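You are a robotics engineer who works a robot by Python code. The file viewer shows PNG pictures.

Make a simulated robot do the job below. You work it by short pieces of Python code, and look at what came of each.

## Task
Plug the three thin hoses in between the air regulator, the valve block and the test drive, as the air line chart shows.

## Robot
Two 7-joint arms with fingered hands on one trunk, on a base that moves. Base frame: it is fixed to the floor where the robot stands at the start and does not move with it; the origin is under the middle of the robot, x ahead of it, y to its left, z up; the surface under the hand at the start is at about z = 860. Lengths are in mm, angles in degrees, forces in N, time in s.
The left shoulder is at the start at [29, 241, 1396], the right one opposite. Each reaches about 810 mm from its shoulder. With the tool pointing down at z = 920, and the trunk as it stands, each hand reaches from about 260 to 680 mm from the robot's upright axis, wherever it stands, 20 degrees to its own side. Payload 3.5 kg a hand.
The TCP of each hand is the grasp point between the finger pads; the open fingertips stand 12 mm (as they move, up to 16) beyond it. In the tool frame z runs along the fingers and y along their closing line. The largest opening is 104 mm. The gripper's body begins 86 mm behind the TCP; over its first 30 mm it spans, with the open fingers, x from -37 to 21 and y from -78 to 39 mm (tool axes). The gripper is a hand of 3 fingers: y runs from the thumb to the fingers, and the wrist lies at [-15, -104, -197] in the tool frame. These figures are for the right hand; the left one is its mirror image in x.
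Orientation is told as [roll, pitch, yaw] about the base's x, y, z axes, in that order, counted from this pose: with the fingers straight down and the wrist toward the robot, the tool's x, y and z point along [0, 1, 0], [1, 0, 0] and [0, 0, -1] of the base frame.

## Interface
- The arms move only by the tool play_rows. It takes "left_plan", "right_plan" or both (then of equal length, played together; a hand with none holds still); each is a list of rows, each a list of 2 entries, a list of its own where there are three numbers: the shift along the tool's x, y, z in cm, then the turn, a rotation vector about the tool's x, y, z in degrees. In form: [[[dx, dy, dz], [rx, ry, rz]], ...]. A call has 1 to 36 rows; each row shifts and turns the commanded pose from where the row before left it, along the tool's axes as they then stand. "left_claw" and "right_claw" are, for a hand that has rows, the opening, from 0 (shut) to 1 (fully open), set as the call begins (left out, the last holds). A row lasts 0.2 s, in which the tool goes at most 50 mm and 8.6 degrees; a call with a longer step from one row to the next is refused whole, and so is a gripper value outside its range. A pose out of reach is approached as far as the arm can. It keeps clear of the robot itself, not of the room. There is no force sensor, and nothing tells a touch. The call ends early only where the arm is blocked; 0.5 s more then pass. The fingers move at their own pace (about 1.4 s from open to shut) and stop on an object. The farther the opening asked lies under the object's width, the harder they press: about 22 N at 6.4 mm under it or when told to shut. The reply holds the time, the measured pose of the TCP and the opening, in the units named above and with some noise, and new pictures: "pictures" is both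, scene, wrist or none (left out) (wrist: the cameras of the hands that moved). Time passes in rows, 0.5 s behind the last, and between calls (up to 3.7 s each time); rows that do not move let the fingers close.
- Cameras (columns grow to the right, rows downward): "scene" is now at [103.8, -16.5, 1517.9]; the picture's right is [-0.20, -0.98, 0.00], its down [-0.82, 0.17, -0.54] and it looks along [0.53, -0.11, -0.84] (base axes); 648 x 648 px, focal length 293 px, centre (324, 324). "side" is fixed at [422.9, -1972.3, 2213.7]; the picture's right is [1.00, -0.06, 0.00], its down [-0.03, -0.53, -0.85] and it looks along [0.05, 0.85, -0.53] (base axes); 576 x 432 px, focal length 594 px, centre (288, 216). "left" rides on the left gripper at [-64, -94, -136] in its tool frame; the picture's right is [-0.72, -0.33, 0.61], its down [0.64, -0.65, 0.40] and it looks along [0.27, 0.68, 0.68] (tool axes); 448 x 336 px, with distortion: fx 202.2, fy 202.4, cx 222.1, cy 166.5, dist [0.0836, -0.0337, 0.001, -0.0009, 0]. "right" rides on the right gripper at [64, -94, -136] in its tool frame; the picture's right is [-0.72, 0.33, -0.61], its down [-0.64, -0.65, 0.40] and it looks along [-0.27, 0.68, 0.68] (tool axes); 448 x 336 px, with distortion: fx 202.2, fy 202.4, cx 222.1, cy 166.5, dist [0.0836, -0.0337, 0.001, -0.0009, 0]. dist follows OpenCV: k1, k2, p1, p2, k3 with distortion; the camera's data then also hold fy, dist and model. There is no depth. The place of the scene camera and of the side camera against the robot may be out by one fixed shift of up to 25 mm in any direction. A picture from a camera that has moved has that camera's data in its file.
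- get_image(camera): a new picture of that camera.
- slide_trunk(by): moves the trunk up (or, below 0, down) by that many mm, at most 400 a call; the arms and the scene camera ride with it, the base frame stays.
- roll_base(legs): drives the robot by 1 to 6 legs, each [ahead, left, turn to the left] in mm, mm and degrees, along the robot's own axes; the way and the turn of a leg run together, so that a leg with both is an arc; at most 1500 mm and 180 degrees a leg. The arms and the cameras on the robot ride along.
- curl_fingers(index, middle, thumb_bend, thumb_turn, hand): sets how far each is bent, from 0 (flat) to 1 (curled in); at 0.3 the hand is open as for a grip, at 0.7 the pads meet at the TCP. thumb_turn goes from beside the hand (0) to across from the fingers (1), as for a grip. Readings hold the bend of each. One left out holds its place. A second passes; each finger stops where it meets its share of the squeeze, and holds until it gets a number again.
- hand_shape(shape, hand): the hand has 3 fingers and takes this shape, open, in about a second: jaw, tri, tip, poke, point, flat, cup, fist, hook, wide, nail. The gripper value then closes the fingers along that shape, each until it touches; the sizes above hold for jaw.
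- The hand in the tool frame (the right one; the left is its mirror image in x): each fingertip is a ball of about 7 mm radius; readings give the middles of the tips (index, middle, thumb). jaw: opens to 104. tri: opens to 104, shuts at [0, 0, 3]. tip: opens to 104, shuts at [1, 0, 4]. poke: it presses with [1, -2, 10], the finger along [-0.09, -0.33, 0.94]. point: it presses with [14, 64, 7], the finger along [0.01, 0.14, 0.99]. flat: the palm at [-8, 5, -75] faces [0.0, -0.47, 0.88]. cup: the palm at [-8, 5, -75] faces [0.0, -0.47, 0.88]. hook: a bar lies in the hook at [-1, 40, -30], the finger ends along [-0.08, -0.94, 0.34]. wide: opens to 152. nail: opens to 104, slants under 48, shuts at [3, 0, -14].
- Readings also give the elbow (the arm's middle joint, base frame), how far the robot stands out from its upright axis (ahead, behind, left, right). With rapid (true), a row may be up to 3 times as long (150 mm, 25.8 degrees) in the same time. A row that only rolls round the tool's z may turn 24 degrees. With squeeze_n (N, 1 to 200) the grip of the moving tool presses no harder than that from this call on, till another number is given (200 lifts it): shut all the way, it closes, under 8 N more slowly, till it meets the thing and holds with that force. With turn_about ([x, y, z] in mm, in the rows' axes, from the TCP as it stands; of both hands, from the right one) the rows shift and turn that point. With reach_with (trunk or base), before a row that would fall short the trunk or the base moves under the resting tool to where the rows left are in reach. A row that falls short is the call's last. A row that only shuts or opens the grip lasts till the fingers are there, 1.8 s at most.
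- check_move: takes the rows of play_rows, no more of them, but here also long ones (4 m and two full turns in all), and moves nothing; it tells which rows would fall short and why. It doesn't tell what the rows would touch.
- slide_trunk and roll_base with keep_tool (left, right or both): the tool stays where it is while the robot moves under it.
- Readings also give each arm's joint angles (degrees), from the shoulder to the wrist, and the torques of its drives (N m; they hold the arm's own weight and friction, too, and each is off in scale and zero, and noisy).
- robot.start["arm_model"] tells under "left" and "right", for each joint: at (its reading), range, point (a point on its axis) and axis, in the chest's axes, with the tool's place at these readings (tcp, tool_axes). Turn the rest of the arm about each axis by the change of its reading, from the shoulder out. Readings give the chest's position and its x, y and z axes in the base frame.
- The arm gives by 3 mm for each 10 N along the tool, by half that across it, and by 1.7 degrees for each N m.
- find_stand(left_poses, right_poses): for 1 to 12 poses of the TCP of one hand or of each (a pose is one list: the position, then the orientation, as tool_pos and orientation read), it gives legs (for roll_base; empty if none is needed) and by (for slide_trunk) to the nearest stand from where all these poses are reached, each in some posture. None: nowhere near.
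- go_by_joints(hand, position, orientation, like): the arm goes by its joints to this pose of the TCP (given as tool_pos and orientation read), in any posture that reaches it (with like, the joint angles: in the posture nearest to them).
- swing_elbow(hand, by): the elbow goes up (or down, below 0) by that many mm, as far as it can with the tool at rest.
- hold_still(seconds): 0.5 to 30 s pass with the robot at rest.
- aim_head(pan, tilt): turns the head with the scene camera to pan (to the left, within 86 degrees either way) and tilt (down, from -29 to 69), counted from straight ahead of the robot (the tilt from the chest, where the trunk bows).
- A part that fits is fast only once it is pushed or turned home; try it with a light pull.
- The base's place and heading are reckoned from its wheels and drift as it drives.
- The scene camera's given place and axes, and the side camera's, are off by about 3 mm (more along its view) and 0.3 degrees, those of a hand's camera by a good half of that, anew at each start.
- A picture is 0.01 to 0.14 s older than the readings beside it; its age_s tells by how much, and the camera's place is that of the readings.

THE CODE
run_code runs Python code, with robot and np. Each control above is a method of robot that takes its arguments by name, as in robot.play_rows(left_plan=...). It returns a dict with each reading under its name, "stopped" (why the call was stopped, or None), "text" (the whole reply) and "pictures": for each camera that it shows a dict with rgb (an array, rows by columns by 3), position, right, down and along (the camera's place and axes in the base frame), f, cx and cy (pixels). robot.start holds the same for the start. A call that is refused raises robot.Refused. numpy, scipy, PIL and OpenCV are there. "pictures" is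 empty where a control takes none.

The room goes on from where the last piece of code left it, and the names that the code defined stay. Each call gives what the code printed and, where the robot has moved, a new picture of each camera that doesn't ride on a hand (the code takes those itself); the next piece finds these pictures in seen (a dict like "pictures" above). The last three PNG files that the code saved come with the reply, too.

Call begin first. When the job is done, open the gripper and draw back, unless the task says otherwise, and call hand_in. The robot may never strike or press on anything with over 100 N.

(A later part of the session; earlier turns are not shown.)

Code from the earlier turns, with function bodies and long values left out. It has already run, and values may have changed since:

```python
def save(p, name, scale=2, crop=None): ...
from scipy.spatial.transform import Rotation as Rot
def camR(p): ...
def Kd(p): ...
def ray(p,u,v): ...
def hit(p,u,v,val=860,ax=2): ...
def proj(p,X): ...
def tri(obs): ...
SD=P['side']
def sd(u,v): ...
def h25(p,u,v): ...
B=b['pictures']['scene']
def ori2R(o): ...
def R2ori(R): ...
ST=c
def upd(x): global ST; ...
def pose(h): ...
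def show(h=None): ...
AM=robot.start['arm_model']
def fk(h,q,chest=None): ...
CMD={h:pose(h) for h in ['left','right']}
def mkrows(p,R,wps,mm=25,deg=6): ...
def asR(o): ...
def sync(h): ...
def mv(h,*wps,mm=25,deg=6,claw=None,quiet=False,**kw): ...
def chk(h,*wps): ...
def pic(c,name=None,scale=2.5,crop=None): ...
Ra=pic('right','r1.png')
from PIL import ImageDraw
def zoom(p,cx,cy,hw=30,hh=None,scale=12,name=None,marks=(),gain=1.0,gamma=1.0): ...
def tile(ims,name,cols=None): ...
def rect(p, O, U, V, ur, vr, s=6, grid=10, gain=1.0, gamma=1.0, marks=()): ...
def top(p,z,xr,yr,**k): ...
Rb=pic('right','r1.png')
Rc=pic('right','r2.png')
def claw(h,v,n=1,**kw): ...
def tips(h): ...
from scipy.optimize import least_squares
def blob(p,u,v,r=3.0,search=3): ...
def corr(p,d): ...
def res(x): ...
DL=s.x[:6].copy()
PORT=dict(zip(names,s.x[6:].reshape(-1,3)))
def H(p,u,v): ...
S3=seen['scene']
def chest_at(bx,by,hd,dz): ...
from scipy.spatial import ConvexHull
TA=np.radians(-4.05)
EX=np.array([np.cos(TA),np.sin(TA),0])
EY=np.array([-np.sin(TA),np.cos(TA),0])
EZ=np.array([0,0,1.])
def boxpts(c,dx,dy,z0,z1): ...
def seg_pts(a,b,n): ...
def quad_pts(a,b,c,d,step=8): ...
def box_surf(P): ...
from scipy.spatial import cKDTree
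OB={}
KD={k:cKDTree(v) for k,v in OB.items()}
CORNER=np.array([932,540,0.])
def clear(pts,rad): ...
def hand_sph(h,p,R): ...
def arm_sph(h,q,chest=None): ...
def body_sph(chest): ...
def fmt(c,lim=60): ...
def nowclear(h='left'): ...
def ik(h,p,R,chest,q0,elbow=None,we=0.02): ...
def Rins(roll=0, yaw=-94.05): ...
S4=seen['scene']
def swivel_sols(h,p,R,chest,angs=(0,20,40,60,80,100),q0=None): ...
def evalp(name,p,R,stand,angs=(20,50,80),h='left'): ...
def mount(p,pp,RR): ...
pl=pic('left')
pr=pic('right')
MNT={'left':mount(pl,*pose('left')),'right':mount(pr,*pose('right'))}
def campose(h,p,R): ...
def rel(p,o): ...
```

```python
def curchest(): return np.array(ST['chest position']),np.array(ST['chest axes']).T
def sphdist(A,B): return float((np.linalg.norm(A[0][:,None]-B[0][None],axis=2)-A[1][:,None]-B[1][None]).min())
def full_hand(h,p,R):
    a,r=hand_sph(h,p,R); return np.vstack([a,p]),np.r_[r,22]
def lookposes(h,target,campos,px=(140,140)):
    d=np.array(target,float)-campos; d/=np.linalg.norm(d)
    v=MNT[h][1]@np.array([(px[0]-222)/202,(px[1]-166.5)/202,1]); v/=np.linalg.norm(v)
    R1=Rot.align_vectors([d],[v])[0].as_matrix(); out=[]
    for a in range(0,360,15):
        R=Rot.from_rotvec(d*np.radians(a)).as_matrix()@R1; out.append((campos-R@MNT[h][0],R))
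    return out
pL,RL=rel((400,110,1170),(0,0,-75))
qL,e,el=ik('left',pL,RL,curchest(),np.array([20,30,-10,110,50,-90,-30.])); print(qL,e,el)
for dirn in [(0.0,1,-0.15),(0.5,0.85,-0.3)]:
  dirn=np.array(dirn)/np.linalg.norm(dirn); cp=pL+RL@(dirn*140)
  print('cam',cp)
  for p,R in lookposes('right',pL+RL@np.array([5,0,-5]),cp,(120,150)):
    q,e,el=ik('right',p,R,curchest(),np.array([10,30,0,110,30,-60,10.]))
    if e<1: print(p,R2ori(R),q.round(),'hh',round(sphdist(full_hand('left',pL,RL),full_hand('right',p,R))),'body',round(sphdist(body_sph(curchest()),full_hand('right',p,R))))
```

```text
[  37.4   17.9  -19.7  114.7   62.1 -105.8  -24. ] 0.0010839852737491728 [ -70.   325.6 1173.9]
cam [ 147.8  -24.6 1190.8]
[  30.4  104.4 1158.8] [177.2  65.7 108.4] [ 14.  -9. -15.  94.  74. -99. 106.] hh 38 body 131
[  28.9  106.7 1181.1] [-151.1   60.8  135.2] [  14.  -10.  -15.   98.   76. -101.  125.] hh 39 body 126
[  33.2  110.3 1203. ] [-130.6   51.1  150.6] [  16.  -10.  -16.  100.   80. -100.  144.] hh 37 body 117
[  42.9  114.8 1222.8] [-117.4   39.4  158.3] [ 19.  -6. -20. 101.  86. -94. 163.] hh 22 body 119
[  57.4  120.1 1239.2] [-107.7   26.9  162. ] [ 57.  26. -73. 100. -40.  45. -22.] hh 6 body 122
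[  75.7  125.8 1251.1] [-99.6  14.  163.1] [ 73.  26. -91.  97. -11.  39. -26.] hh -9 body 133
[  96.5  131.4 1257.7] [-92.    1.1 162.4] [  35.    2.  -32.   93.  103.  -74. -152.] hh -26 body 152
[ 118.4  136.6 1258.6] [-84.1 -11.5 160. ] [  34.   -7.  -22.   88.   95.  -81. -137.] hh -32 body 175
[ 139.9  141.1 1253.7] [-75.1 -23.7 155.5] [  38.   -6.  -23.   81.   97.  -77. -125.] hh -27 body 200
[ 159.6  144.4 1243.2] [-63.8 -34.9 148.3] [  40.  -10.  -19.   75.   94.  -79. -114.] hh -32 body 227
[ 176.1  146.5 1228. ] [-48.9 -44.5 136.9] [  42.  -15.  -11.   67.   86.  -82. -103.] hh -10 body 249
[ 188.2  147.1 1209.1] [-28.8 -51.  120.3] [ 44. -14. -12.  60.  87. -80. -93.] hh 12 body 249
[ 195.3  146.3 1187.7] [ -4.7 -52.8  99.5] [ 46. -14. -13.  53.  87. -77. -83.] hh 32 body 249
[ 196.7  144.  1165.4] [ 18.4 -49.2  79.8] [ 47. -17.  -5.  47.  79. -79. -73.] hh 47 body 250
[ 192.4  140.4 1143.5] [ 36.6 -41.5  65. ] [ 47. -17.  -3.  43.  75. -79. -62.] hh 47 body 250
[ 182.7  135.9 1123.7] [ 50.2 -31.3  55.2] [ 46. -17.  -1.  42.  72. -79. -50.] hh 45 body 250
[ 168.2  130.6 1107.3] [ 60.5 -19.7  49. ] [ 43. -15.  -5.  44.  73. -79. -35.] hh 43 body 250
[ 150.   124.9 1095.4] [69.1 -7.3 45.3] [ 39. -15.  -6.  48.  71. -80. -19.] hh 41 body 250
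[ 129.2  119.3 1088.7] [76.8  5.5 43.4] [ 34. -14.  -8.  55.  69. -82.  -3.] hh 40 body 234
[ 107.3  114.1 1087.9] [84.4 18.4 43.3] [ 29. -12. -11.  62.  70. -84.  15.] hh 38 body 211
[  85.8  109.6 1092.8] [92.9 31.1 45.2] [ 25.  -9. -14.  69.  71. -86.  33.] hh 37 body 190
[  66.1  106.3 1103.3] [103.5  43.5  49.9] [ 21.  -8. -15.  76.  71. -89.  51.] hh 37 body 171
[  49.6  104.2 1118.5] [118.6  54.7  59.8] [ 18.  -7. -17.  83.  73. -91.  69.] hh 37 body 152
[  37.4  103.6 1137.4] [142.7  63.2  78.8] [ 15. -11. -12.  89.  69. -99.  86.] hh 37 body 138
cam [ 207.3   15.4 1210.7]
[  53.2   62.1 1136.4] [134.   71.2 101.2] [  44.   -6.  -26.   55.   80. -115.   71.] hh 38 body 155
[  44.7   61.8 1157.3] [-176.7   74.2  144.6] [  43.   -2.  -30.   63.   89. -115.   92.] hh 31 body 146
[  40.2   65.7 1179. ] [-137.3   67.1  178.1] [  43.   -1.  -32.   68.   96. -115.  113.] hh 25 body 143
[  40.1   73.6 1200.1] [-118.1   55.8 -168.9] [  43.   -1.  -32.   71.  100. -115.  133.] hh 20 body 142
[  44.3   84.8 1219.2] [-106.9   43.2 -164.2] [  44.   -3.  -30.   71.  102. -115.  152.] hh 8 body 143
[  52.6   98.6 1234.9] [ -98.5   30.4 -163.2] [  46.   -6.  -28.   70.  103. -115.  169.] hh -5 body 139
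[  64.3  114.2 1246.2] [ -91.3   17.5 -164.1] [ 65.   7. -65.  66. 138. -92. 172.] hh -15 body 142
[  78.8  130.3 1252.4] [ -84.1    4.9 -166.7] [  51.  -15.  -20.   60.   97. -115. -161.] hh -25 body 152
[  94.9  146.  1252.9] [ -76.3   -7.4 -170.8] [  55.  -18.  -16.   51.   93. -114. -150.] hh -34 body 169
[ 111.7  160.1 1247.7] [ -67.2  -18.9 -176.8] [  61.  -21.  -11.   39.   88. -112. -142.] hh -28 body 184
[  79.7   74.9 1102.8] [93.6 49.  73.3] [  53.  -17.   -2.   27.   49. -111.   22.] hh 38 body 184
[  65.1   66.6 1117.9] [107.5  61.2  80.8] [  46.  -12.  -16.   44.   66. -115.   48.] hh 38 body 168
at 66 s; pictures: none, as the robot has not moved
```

```python
best=[]
for lp,lo in [((420,0,1170),(0,0,-75)),((420,20,1200),(0,-20,-75))]:
  pL,RL=rel(lp,lo)
  qL,e,el=ik('left',pL,RL,curchest(),np.array([20,30,-10,110,50,-90,-30.])); print(qL,e,el)
  for dirn in [(0.0,1,-0.45),(0.35,0.85,-0.5)]:
    dirn=np.array(dirn)/np.linalg.norm(dirn); cp=pL+RL@(dirn*140)
    print('cam',cp)
    for p,R in lookposes('right',pL+RL@np.array([5,0,-5]),cp,(110,150)):
      hh=sphdist(full_hand('left',pL,RL),full_hand('right',p,R))
      if hh<30: continue
      q,e,el=ik('right',p,R,curchest(),np.array([10,30,0,110,30,-60,10.]))
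      if e<1 and q[1]>-5 and abs(q[5])<105 and abs(q[6])<100: print(p,R2ori(R),q.round(),'hh',round(hh))
```

```text
[  43.1    2.5  -29.4  103.3   48.9 -102.4  -21.1] 0.0015538024597219803 [ -42.1  240.9 1184. ]
cam [ 165.4 -124.1 1227.5]
[ 223.    28.8 1158.6] [ 15.  -34.2  78.8] [ 48.  -5.  -6.  59.  72. -88. -60.] hh 45
[ 218.9   18.9 1137.3] [ 28.9 -27.1  66. ] [ 47.  -2.  -9.  58.  73. -86. -47.] hh 48
[ 209.     8.6 1118.2] [ 40.  -17.8  56. ] [ 45.  -3.  -5.  58.  67. -89. -35.] hh 49
[ 194.    -1.4 1102.6] [49.  -7.  48.3] [ 42.  -0.  -9.  61.  68. -88. -20.] hh 48
[ 174.9  -10.4 1091.6] [56.4  4.7 42.5] [ 38.  -1.  -7.  65.  64. -92.  -5.] hh 46
[ 153.   -17.9 1086. ] [62.9 17.1 38. ] [ 34.   1.  -7.  71.  64. -95.  10.] hh 44
[ 129.8  -23.2 1086. ] [68.9 29.8 34.6] [ 30.   2.  -7.  76.  63. -99.  27.] hh 43
[ 106.9  -26.  1091.7] [74.9 42.8 32.5] [  27.    3.   -8.   83.   64. -102.   44.] hh 42
cam [ 206.9  -98.4 1236.9]
[ 34.5   8.7 -18.6 112.2  61.4 -90.4 -26.6] 0.0006763271802284903 [ -75.7  278.5 1156.6]
cam [ 158.1  -77.7 1297.7]
[ 223.7   37.  1179.4] [ 10.9 -13.9  76.7] [ 54.  -5. -18.  66.  59. -91. -41.] hh 47
[ 218.5   20.6 1162.9] [20.5 -8.  64.7] [ 55.   2. -27.  68.  66. -86. -25.] hh 50
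[ 207.6    4.9 1148.7] [28.6 -0.5 54. ] [ 51.   3. -24.  70.  61. -90. -11.] hh 49
[ 191.6   -8.9 1137.7] [35.3  8.4 44.3] [ 47.   2. -20.  75.  56. -95.   2.] hh 47
[ 171.8  -19.9 1130.5] [40.5 18.3 35.4] [ 44.   4. -20.  80.  55. -98.  18.] hh 45
cam [ 199.   -49.7 1301.8]
[ 179.6  -11.  1129.7] [39.7 25.8 57.3] [  62.   -5.  -24.   44.   55. -105.   -6.] hh 46
at 66 s; pictures: none, as the robot has not moved
```

```python
def interp(a,b,n=12):
    rv=Rot.from_matrix(a[1].T@b[1]).as_rotvec()
    return [(a[0]+(b[0]-a[0])*t,a[1]@Rot.from_rotvec(rv*t).as_matrix()) for t in np.linspace(0,1,n)]
claw('right',0.1)
pL,RL=rel((420,20,1200),(0,-20,-75))
mv('left',rel((420,200,1180),(0,-10,-40)),(pL,RL)); nowclear()
pR=np.array([207.6,4.9,1148.7]);RR_=ori2R((28.6,-0.5,54))
pre=(pR+np.array([0,-130,-10]),RR_)
LA=arm_sph('left',ST['left_joint angles']);LH=full_hand('left',*pose('left'))
print([round(min(sphdist(LH,full_hand('right',*k)),sphdist(LA,full_hand('right',*k)))) for k in interp(CMD['right'],pre)+interp(pre,(pR,RR_))])
chk('right',pre,(pR,RR_))
mv('right',pre)
mv('right',(pR,RR_),mm=15)
ims=[]
for sh in ['jaw','tri']:
    upd(robot.hand_shape(shape=sh,hand='left')); claw('left',0.13); tips('left')
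    p=pic('right'); pp,RR=pose('left')
    ims.append(rect(p,pp+RR@np.array([0,20,0]),RR[:,0],RR[:,2],(-50,50),(-90,30),s=7,gamma=.7))
tile(ims,'t.png'); save(p,'r1.png',2.5)
```

```text
err [-0.3  0.  -0.9] [-0.1 -0.2  0.1]
left [131.5, 19.1, 1199.1] [0.2, -20.2, -74.8] w 14.4 q [44.5, 27.1, -37.3, 112.2, 73.4, -69.7, -18.3] elb [-58.6, 364.0, 1204.7]
 base [-288.1, -2.4, 0.2] chest [-280.5, 0.7, 1393.7] [0.9996, 0.0044, -0.0262] out [454.0, 240.0, 435.0, 512.0] t 72.3
 clear arm {} hand {}
[370, 349, 327, 307, 278, 250, 223, 198, 176, 157, 142, 130, 130, 120, 110, 101, 92, 83, 75, 68, 61, 56, 51, 48]
every row is in reach
right fingertips at the last pose, as now bent (base frame): [[207.0, 20.0, 1148.0], [219.0, 12.0, 1140.0], [197.0, -3.0, 1146.0]]
err [-0.2  2.   1.3] [-0.2  0.1  0.1]
right [207.4, -123.1, 1140.0] [28.6, -0.3, 54.1] w 10.2 q [50.5, 21.1, -25.6, 72.4, 77.5, -90.9, -18.4] elb [-26.5, -335.2, 1226.6]
 base [-288.1, -2.4, 0.2] chest [-281.9, 0.5, 1393.3] [0.9997, 0.0044, -0.026] out [573.0, 240.0, 434.0, 408.0] t 75.9
err [-1.1  2.9 -1. ] [-0.1 -0.   0.1]
right [206.5, 7.8, 1147.7] [28.5, -0.4, 54.1] w 10.2 q [53.9, 7.4, -32.8, 70.6, 69.1, -84.2, -8.3] elb [-6.4, -264.3, 1229.0]
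 base [-288.1, -2.4, 0.2] chest [-281.5, 0.7, 1393.3] [0.9996, 0.0044, -0.0263] out [573.0, 240.0, 434.0, 335.0] t 78.1
left jaw 14.6 [0.64, 0.65, 0.64, 1.0] [[-5.9, 13.9, 3.6], [10.9, 13.1, 4.1], [0.1, -14.0, 2.8]]
left tri 12.2 [0.7, 0.69, 0.65, 1.0] [[-8.1, 10.3, 3.0], [8.5, 9.8, 3.0], [-1.3, -8.1, 1.5]]
at 84 s; pictures: scene, side, t.png, r1.png
```

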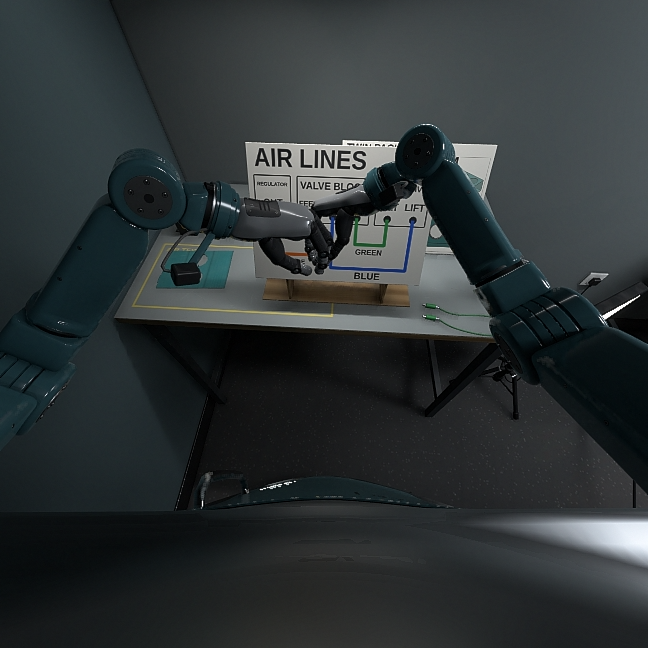

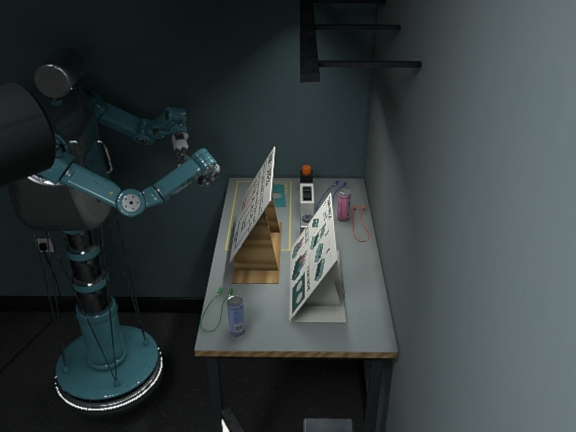

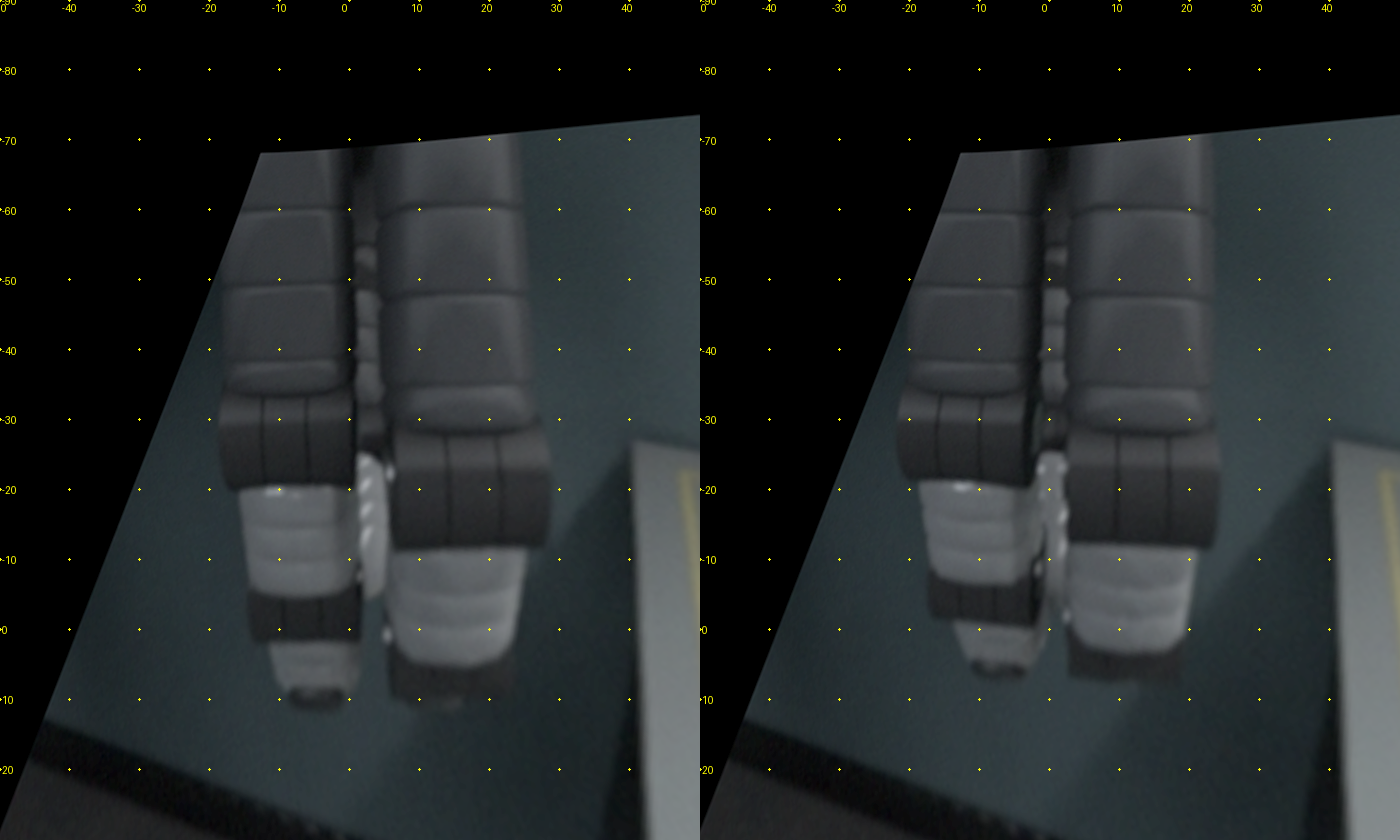

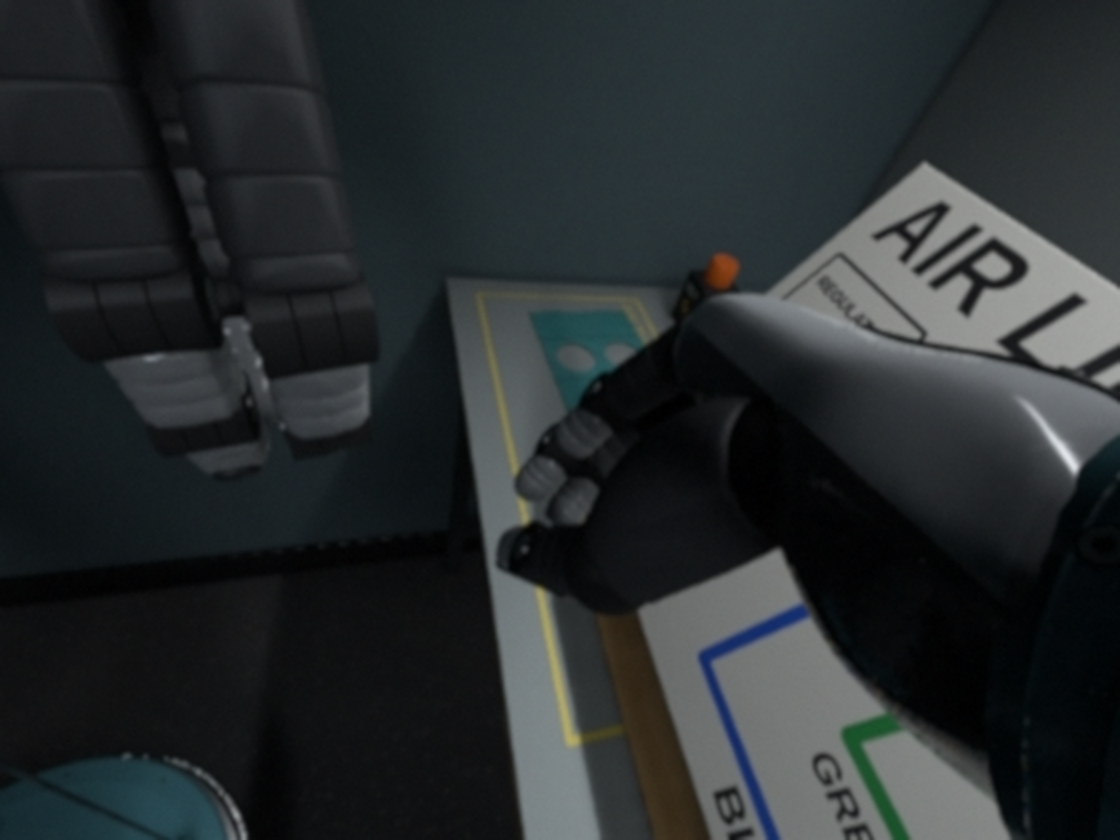

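```python
ims=[]
for sh,v in [('tip',0.13),('nail',0.13)]:
    upd(robot.hand_shape(shape=sh,hand='left')); claw('left',v); tips('left')
    p=pic('right'); pp,RR=pose('left')
    ims.append(rect(p,pp+RR@np.array([0,20,0]),RR[:,0],RR[:,2],(-50,50),(-70,30),s=7,gamma=.7))
    q=pic('scene'); ims.append(rect(q,pp,RR[:,1],RR[:,2],(-70,70),(-110,30),s=5,gamma=.6))
tile(ims,'t.png',2)
upd(robot.hand_shape(shape='tip',hand='left')); claw('left',0.3); tips('left')
```

```text
left tip 11.0 [0.66, 0.93, 0.66, 1.0] [[-0.8, 12.2, 3.5], [8.7, -4.5, -46.8], [-0.4, -14.5, 2.8]]
left nail 13.4 [0.73, 0.93, 0.5, 1.0] [[-2.7, 14.0, -14.5], [8.9, -4.2, -48.4], [-2.0, -14.1, -15.0]]
left tip 30.3 [0.58, 0.93, 0.59, 1.0] [[0.5, 20.9, 3.5], [8.6, -4.4, -46.5], [0.1, -23.0, 3.1]]
at 94 s; pictures: scene, side, t.png
```

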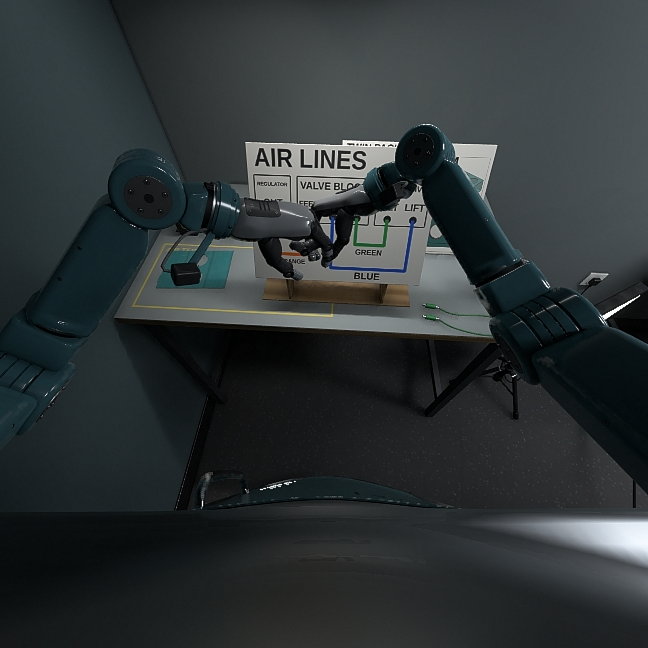

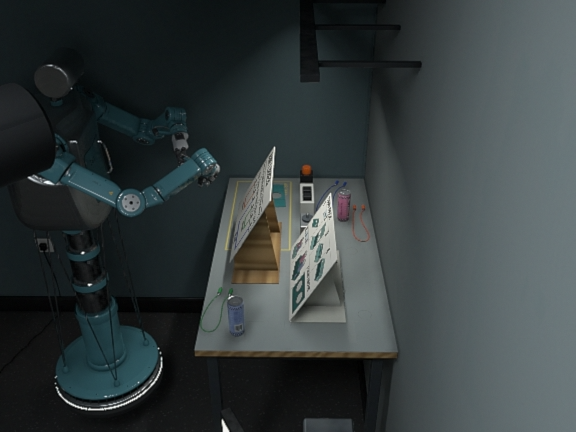

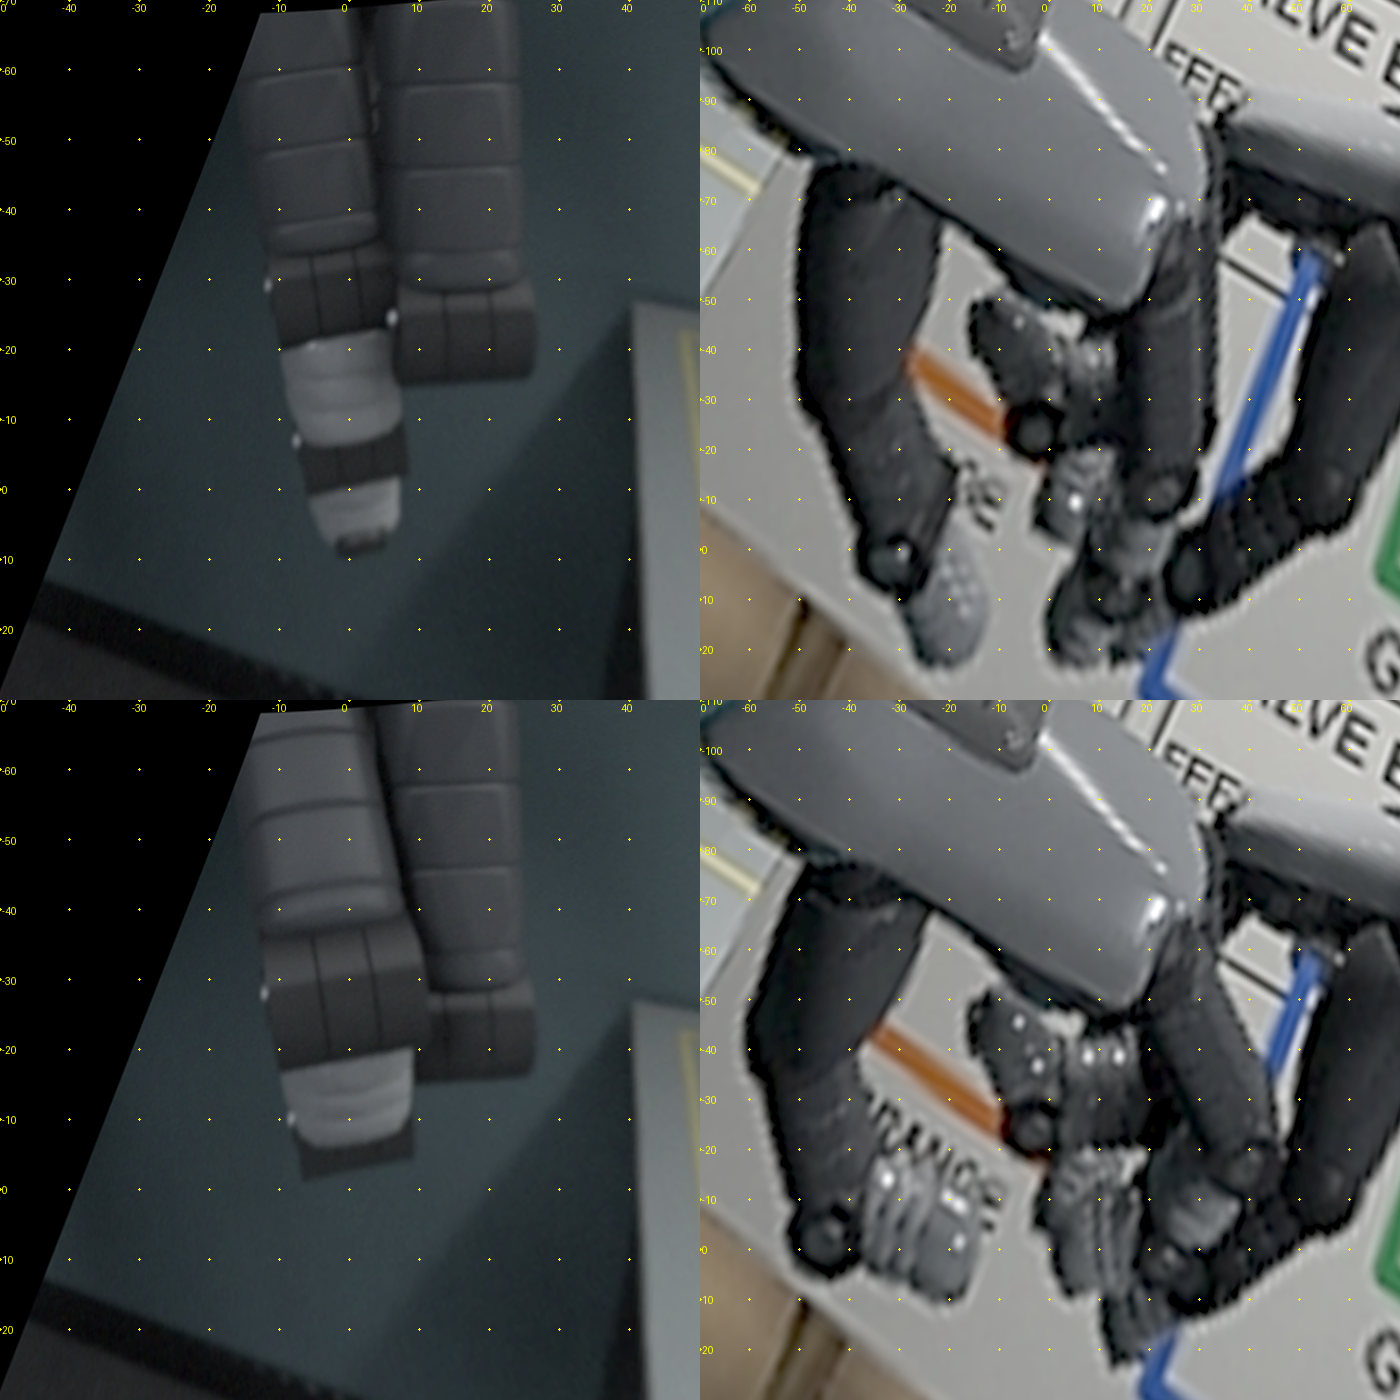

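```python
print('panel far',tri([(S4,643,284),(B,545/1.5,420/1.5)]),'near',tri([(S4,508,372),(B,543/1.5,530/1.5)]))
mv('right',pre,rel((330,-300,1180),(0,0,10)))
mv('left',rel((400,120,1180),(0,0,-20)))
def Rg(hd,lean=20,roll=0):
    # hd: heading of the plug's tip (deg, 0 = +x); the hand leans back along the hose by lean, and to the plug's left by roll
    return Rins(roll,hd-90)@Rot.from_euler('y',-lean,degrees=True).as_matrix()
print(Rg(0).T@np.array([1,0,0])*100, Rg(0)@np.array([15,-104,-197]))
for stand in [(-110,-150,-35,0),(-120,-180,-30,0)]:
    print(stand,fmt(clear(*body_sph(chest_at(*stand))),200))
    evalp('green',(273,-296,872),Rg(79),stand)
    print(sphdist(body_sph(chest_at(*stand)),full_hand('left',np.array([273,-296,872.]),Rg(79))))
```

```text
panel far (array([ 411.7, -984.1,  830.2]), [5.9, 5.9]) near (array([ 242.2, -653.8,  689.7]), [89.4, 89.4])
RESYNC clock: 97.6
left_tool_pos: [131.0, 18.5, 1199.4]
left_orientation: [0.3, -20.1, -74.7]
left_gripper_width: 30.2
left_shape: tip
left_bend: [0.58, 0.93, 0.59, 1.0]
left_fingertips: [[0.5, 20.9, 3.5], [8.6, -4.4, -46.5], [0.1, -23.0, 3.1]]
left_joint angles: [44.0, 27.1, -37.5, 112.0, 73.1, -69.3, -18.6]
left_joint torques: [10.88, 0.66, 3.8, 3.3, 0.35, 0.74, 0.07]
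left_elbow: [-57.9, 365.2, 1207.5]
right_tool_pos: [50.7, -292.6, 1179.8]
right_orientation: [1.3, 0.7, 12.3]
right_gripper_width: 10.2
right_shape: jaw
right_bend: [0.67, 0.66, 0.66, 1.0]
right_fingertips: [[6.8, 11.5, 4.4], [-11.5, 
err [ 7.8  8.6 -0.2] [1.1 0.9 2.1]
right [50.7, -292.6, 1179.8] [1.3, 0.7, 12.3] w 10.2 q [4.1, 55.5, 7.7, 143.8, 56.2, -91.7, 30.1] elb [-220.9, -491.2, 1229.5]
 base [-288.1, -2.4, 0.2] chest [-281.0, -0.5, 1396.5] [0.9997, 0.0044, -0.0256] out [455.0, 240.0, 435.0, 569.0] t 97.6
err [-0.3 -1.5  1.3] [-0.6 -0.2 -0.1]
left [111.2, 117.5, 1181.3] [-0.5, -0.4, -19.9] w 30.2 q [43.3, 30.1, -39.6, 131.9, 37.0, -103.4, 40.7] elb [-67.3, 376.0, 1208.0]
 base [-288.1, -2.4, 0.2] chest [-281.4, -0.7, 1396.4] [0.9997, 0.0044, -0.0254] out [449.0, 240.0, 449.0, 569.0] t 99.9
[ 94.    0.  -34.2] [ 81.5 104.  180. ]
(-110, -150, -35, 0) {}
green d 433 hand {'chart': 2, 'table': 27}
    20 [  2.  15. -39.  96. -18. -56.  81.] err 0.0 elb [ 107.   68. 1100.] {}
    50 [ 20.  28. -68.  96. -12. -62. 107.] err 0.0 elb [ 201.   71. 1135.] {}
    80 [  44.   30. -101.   96.   -4.  -65.  132.] err 0.0 elb [ 275.   31. 1191.] {}
56.91570625026509
(-120, -180, -30, 0) {}
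green d 434 hand {'chart': 2, 'table': 27}
    20 [  1.  15. -38.  95. -14. -52.  73.] err 0.0 elb [  76.   57. 1100.] {}
    50 [ 19.  29. -66.  95. -11. -58. 101.] err 0.0 elb [ 169.   71. 1135.] {}
    80 [ 44.  31. -99.  95.  -5. -61. 127.] err 0.0 elb [ 247.   40. 1191.] {}
62.512439478800076
at 100 s; pictures: scene, side
```

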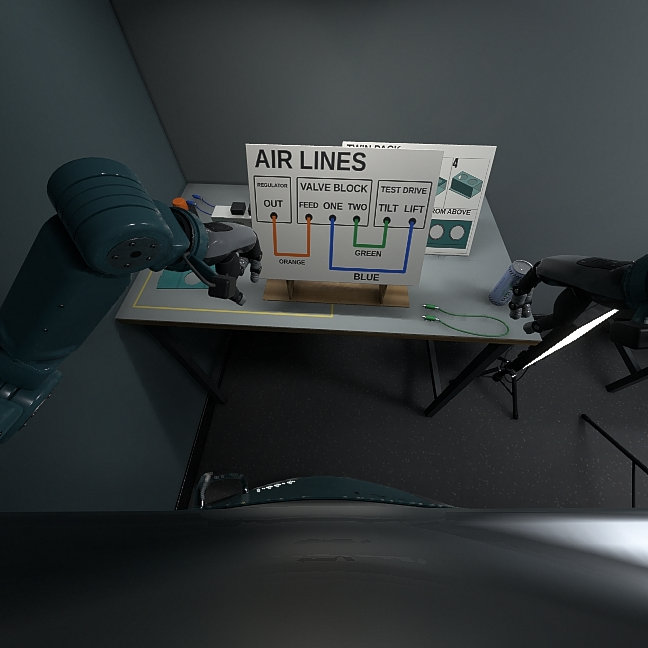

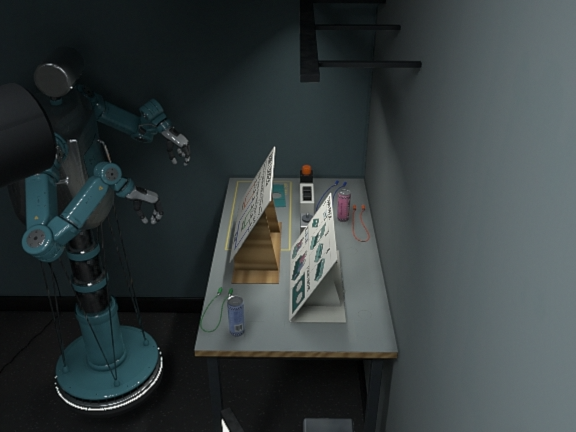

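```python
def Rg(hd,lean=20,roll=0):
    return Rins(roll,hd-90)@Rot.from_euler('y',lean,degrees=True).as_matrix()
print(Rg(0).T@np.array([1,0,0])*100, Rg(0)@np.array([15,-104,-197]))
S5=seen['scene']; print('tripod',hit(S5,583,415,0),hit(S5,632,458,150),hit(S5,608,388,0))
evalp('green',(273,-296,872),Rg(79),(-120,-180,-30,0))
def drive(x,y,hd,**k):
    bx,by,h0=ST['robot x, y, heading']; d=Rot.from_euler('z',-h0,degrees=True).apply([x-bx,y-by,0])
    th=np.radians(hd-h0)
    if abs(th)>1e-3:
        V=np.array([[np.sin(th),-(1-np.cos(th))],[1-np.cos(th),np.sin(th)]])/th; d=np.linalg.solve(V,d[:2])
    r=upd(robot.roll_base(legs=[[float(d[0]),float(d[1]),float(hd-h0)]],**k)); sync('left');sync('right'); show(); return r
drive(-200,-120,-20)
drive(-120,-180,-30)
```

```text
[94.   0.  34.2] [-53.3 104.  190.2]
tripod [  247.6 -1330.8     0. ] [   22.  -1322.1   150. ] [  393.4 -1535.6    -0. ]
green d 497 hand {'table': 29}
    20 [ 19.   1. -54.  75. -26. -89.  65.] err 0.0 elb [ 110.  -58. 1113.] {}
    50 [ 35.   8. -79.  75.  -2. -94.  83.] err 0.0 elb [ 181.  -62. 1147.] {}
    80 [  53.    7. -106.   75.   22.  -91.  102.] err 0.0 elb [ 230.  -95. 1200.] {}
left [217.7, -146.7, 1180.2] [-0.3, -0.4, -40.3] w 30.2 q [43.3, 30.1, -39.7, 131.9, 37.0, -103.4, 40.6] elb [142.4, 156.7, 1211.7]
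right [20.0, -512.6, 1178.7] [1.3, 0.7, -7.9] w 10.2 q [4.4, 55.5, 7.6, 143.7, 56.3, -91.8, 30.1] elb [-306.4, -603.8, 1229.7]
 base [-199.4, -122.8, -20.0] chest [-192.5, -122.1, 1395.3] [0.9389, -0.3432, -0.0251] out [449.0, 240.0, 450.0, 569.0] t 102.0
left [285.9, -279.5, 1181.4] [-0.3, -0.4, -50.6] w 30.2 q [43.3, 30.1, -39.7, 131.9, 37.0, -103.4, 40.6] elb [262.4, 33.8, 1204.5]
right [26.1, -603.4, 1179.5] [1.3, 0.7, -17.9] w 10.2 q [4.4, 55.5, 7.5, 143.7, 56.3, -91.8, 30.1] elb [-310.4, -635.5, 1229.9]
 base [-116.2, -176.8, -30.2] chest [-112.7, -183.3, 1396.3] [0.8642, -0.5026, -0.0249] out [449.0, 240.0, 449.0, 569.0] t 103.7
at 104 s; pictures: scene, side
```

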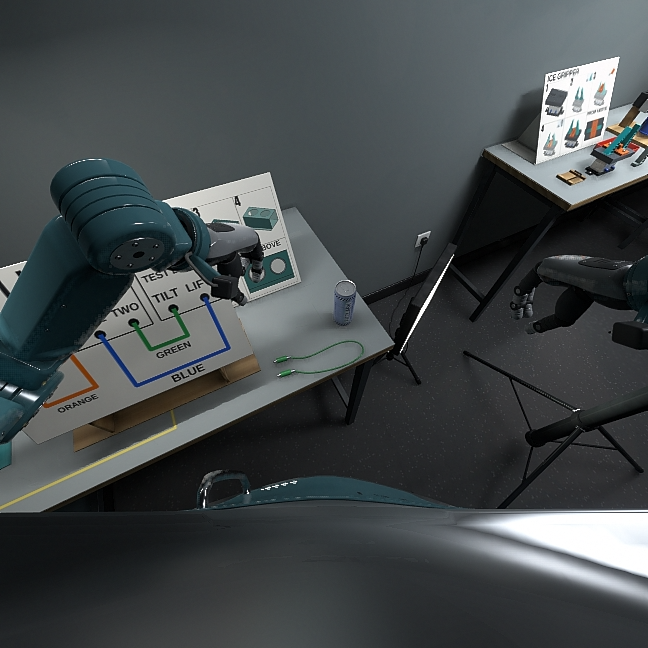

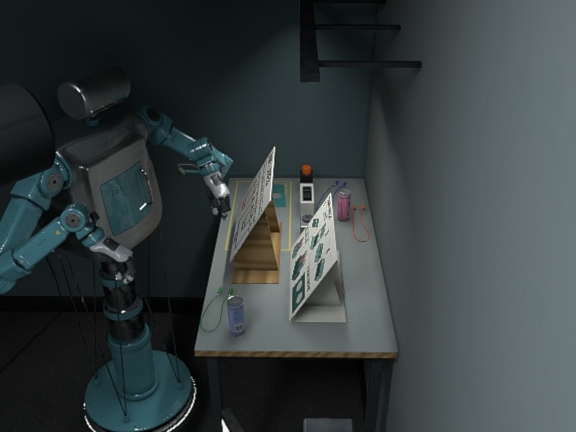

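```python
def lp(name=None,scale=2.5):
    p=corr(pic('left',name,scale),DL); p['tool']=pose('left'); return p
mv('left',((265,-300,1060),Rg(65,10))); nowclear()
mv('left',((250,-320,950),Rg(79))); nowclear()
G1=lp('l1.png')
mv('left',((262,-310,910),Rg(79))); nowclear()
G2=lp('l2.png')
tile([top(p,866,(250,330),(-340,-260),s=8,gamma=.8) for p in (G1,G2)],'t.png')
```

```text
err [ 1.  -0.5 -1.2] [ 0.1 -0.3  0.2]
left [266.0, -300.5, 1058.8] [10.2, -0.2, -24.8] w 30.2 q [36.0, 17.7, -61.4, 117.8, 1.1, -111.1, 60.6] elb [213.7, -16.5, 1163.6]
 base [-116.0, -176.9, -30.2] chest [-111.9, -183.5, 1395.7] [0.8641, -0.5027, -0.0254] out [445.0, 240.0, 374.0, 570.0] t 105.0
 clear arm {} hand {}
err [ 0.2  0.9 -1.8] [0.2 0.3 0.3]
left [250.2, -319.1, 948.2] [20.1, 0.3, -10.7] w 30.2 q [32.4, 3.5, -68.7, 86.3, -9.8, -108.0, 72.5] elb [163.5, -75.5, 1140.4]
 base [-115.9, -176.9, -30.2] chest [-111.7, -183.2, 1395.3] [0.8641, -0.5027, -0.0255] out [444.0, 240.0, 305.0, 569.0] t 106.5
 clear arm {} hand {}
err [-0.4  0.8 -1.4] [0.2 0.3 0.3]
left [261.6, -309.2, 908.6] [20.1, 0.3, -10.7] w 30.2 q [31.4, 5.0, -70.2, 80.3, -9.3, -100.5, 75.4] elb [163.3, -64.9, 1134.5]
 base [-115.9, -176.9, -30.2] chest [-111.7, -183.4, 1395.4] [0.8641, -0.5027, -0.0255] out [449.0, 240.0, 308.0, 569.0] t 107.4
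 clear arm {} hand {'chart': 59}
at 107 s; pictures: scene, side, l1.png, l2.png, t.png
```

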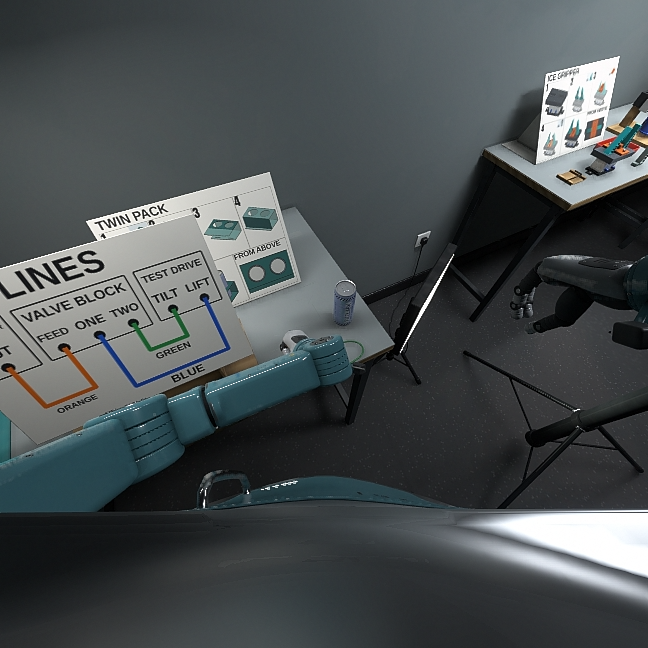

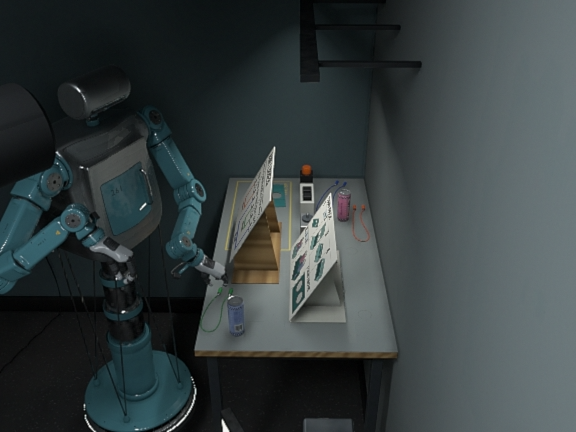

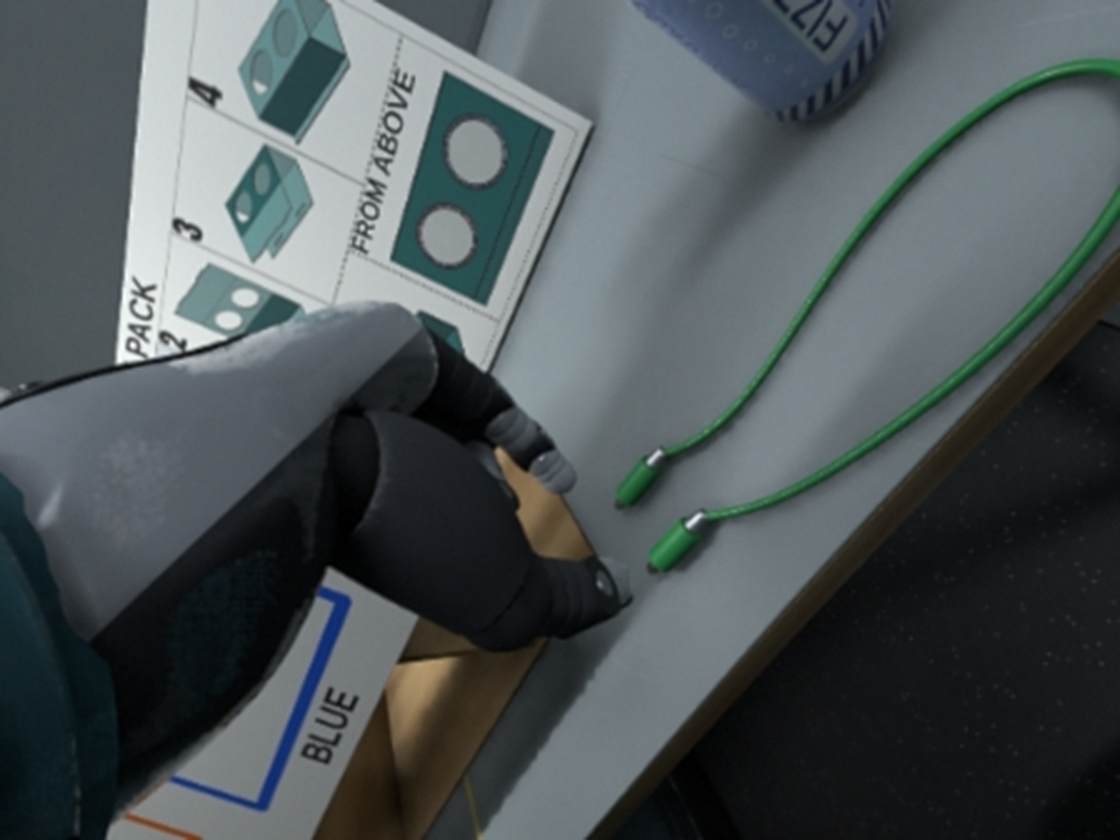

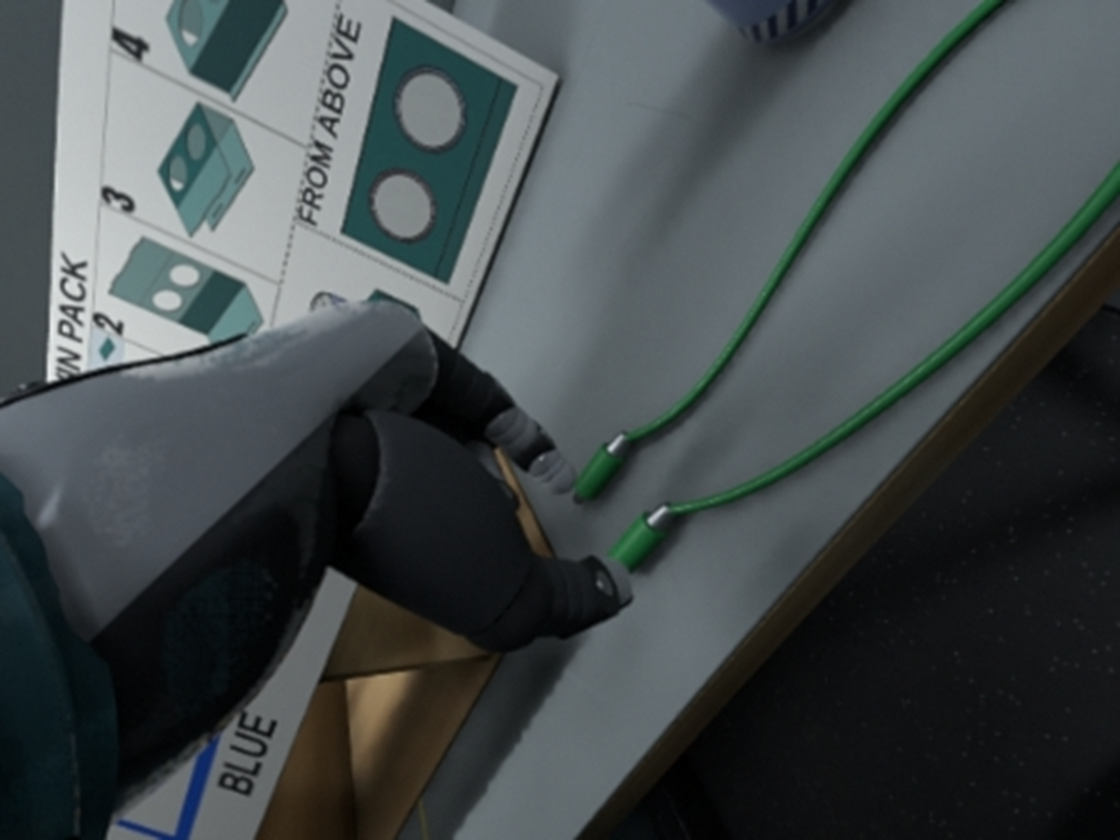

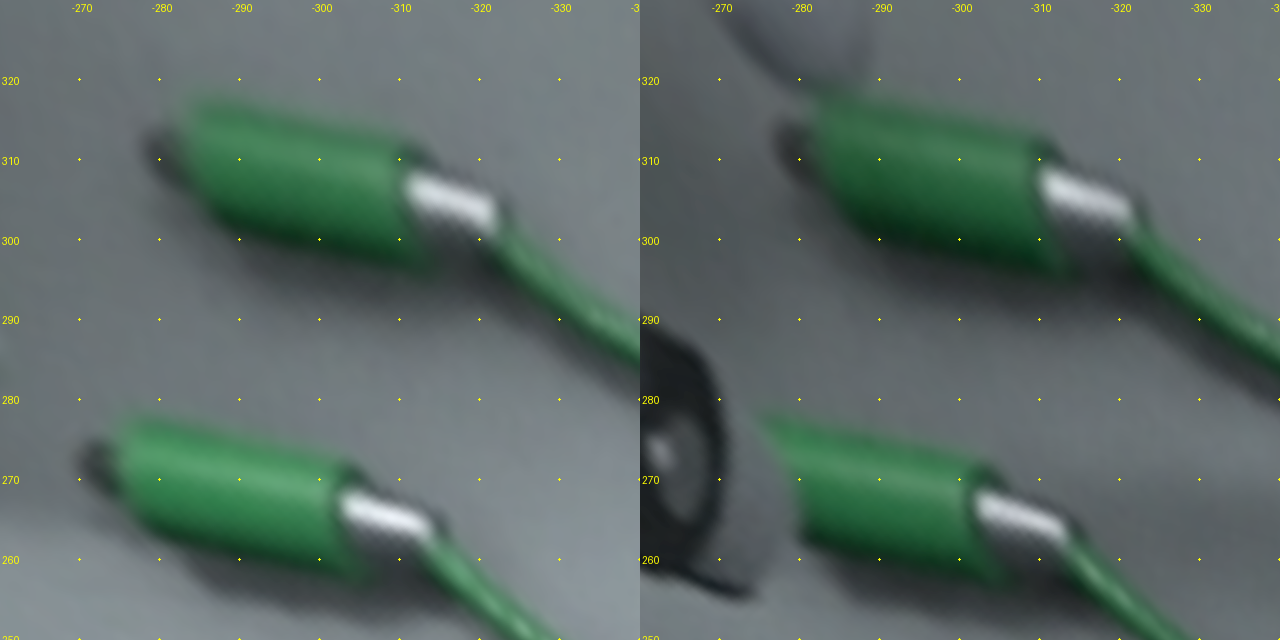

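```python
BL,BR_=26.,6.
def circ(c,a,r,n=24):
    a=a/np.linalg.norm(a); u=np.cross(a,[0.3,0.2,1]);u/=np.linalg.norm(u);v=np.cross(a,u);t=np.linspace(0,2*np.pi,n,endpoint=False)
    return c+r*(np.cos(t)[:,None]*u+np.sin(t)[:,None]*v)
def hull2(p,c,a,s0,s1,r0,r1):
    uv=proj(p,np.vstack([circ(c+a*s0,a,r0),circ(c+a*s1,a,r1)])); return uv[ConvexHull(uv).vertices]
def sdpoly(P,X):
    E=np.roll(P,-1,0)-P; N=np.c_[E[:,1],-E[:,0]]; N/=np.linalg.norm(N,axis=1)[:,None]
    return ((X[:,None]-P[None])*N[None]).sum(2).max(1)
def colr(p,col):
    a=p['rgb'].astype(float);R,G,B=a[...,0],a[...,1],a[...,2];s=a.sum(2)+25
    return {'green':(G-(R+B)/2),'blue':(B-(R+G)/2),'orange':(R-(G+B)/2)}[col]/s
def dirv(hd,el=0): hd,el=np.radians([hd,el]); return np.array([np.cos(hd)*np.cos(el),np.sin(hd)*np.cos(el),np.sin(el)])
def overlay(p,c,a,hw=32,scale=9,gamma=.7,marks=(),tipl=8):
    m=proj(p,c); x0,y0=int(round(m[0]-hw)),int(round(m[1]-hw))
    im=zoom(p,m[0],m[1],hw,scale=scale,gamma=gamma,marks=marks); d=ImageDraw.Draw(im)
    f=lambda P:[tuple((q-[x0,y0]+.5)*scale) for q in np.vstack([P,P[:1]])]
    d.line(f(hull2(p,c,a,-BL/2,BL/2,BR_,BR_)),fill='red');d.line(f(hull2(p,c,a,BL/2,BL/2+tipl,3,3)),fill='magenta');d.line(f(hull2(p,c,a,-BL/2-9.5,-BL/2,3,4)),fill='cyan')
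    return im
def plugres(p,col,c0,a0,valid=None):
    C=colr(p,col); m=proj(p,c0).round().astype(int); yy,xx=np.mgrid[max(m[1]-45,0):min(m[1]+46,C.shape[0]),max(m[0]-45,0):min(m[0]+46,C.shape[1])]
    X=np.c_[xx.ravel(),yy.ravel()].astype(float); v=C[yy.ravel(),xx.ravel()]
    sd=sdpoly(hull2(p,c0,a0,-BL/2,BL/2,BR_,BR_),X)
    ok=(sd<5)&(sdpoly(hull2(p,c0,a0,-BL/2-16,-BL/2,4,4.5),X)>0.5)
    if valid is not None: ok&=valid(X)
    X,v,sd=X[ok],v[ok],sd[ok]; hi=np.percentile(v[sd<0],60); lo=np.median(v[sd>2.5])
    v=np.clip((v-lo)/(hi-lo),0,1)
    return lambda c,a,L=BL,r=BR_: v-1/(1+np.exp(np.clip(sdpoly(hull2(p,c,a,-L/2,L/2,r,r),X)/0.55,-30,30)))
def fit_flat(pics,col,c,hd,z=866.,free=False,valid=None):
    c=np.array([c[0],c[1],z],float)
    for it in range(3):
        F=[plugres(p,col,c,dirv(hd),valid) for p in pics]
        if free:
            s=least_squares(lambda x:np.concatenate([f(x[:3],dirv(x[3]),x[4],x[5]) for f in F]),np.r_[c,hd,BL,BR_],diff_step=None,x_scale=1,loss='soft_l1',f_scale=.3); c,hd=s.x[:3],s.x[3]
        else:
            s=least_squares(lambda x:np.concatenate([f(np.r_[x[:2],z],dirv(x[2])) for f in F]),np.r_[c[:2],hd],loss='soft_l1',f_scale=.3); c,hd=np.r_[s.x[:2],z],s.x[2]
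    if free: print('L,r',s.x[4:])
    return c,hd
with np.printoptions(precision=2):
    print(fit_flat([Ra,Rb,Rc],'green',(273,-293),79,free=True)); print(fit_flat([Ra,Rb,Rc],'green',(312,-301),79,free=True))
    c2,h2=fit_flat([G1,G2],'green',(307,-299),79,free=True); print(c2,h2)
    c1,h1=fit_flat([G1],'green',(267,-291),79); print(c1,h1)
tile([overlay(G1,c1,dirv(h1),24),overlay(G2,c1,dirv(h1),24),overlay(G2,c2,dirv(h2),24)],'t.png')
```

```text
L,r [25.01  6.3 ]
(array([ 272.64, -293.42,  866.16]), np.float64(77.79288657313529))
L,r [24.77  6.24]
(array([ 311.2 , -301.25,  866.04]), np.float64(77.82601479125086))
L,r [24.62  6.1 ]
[ 307.56 -298.28  864.6 ] 77.12249196011292
[ 267.18 -291.62  866.  ] 76.92854744711346
at 107 s; pictures: t.png
```

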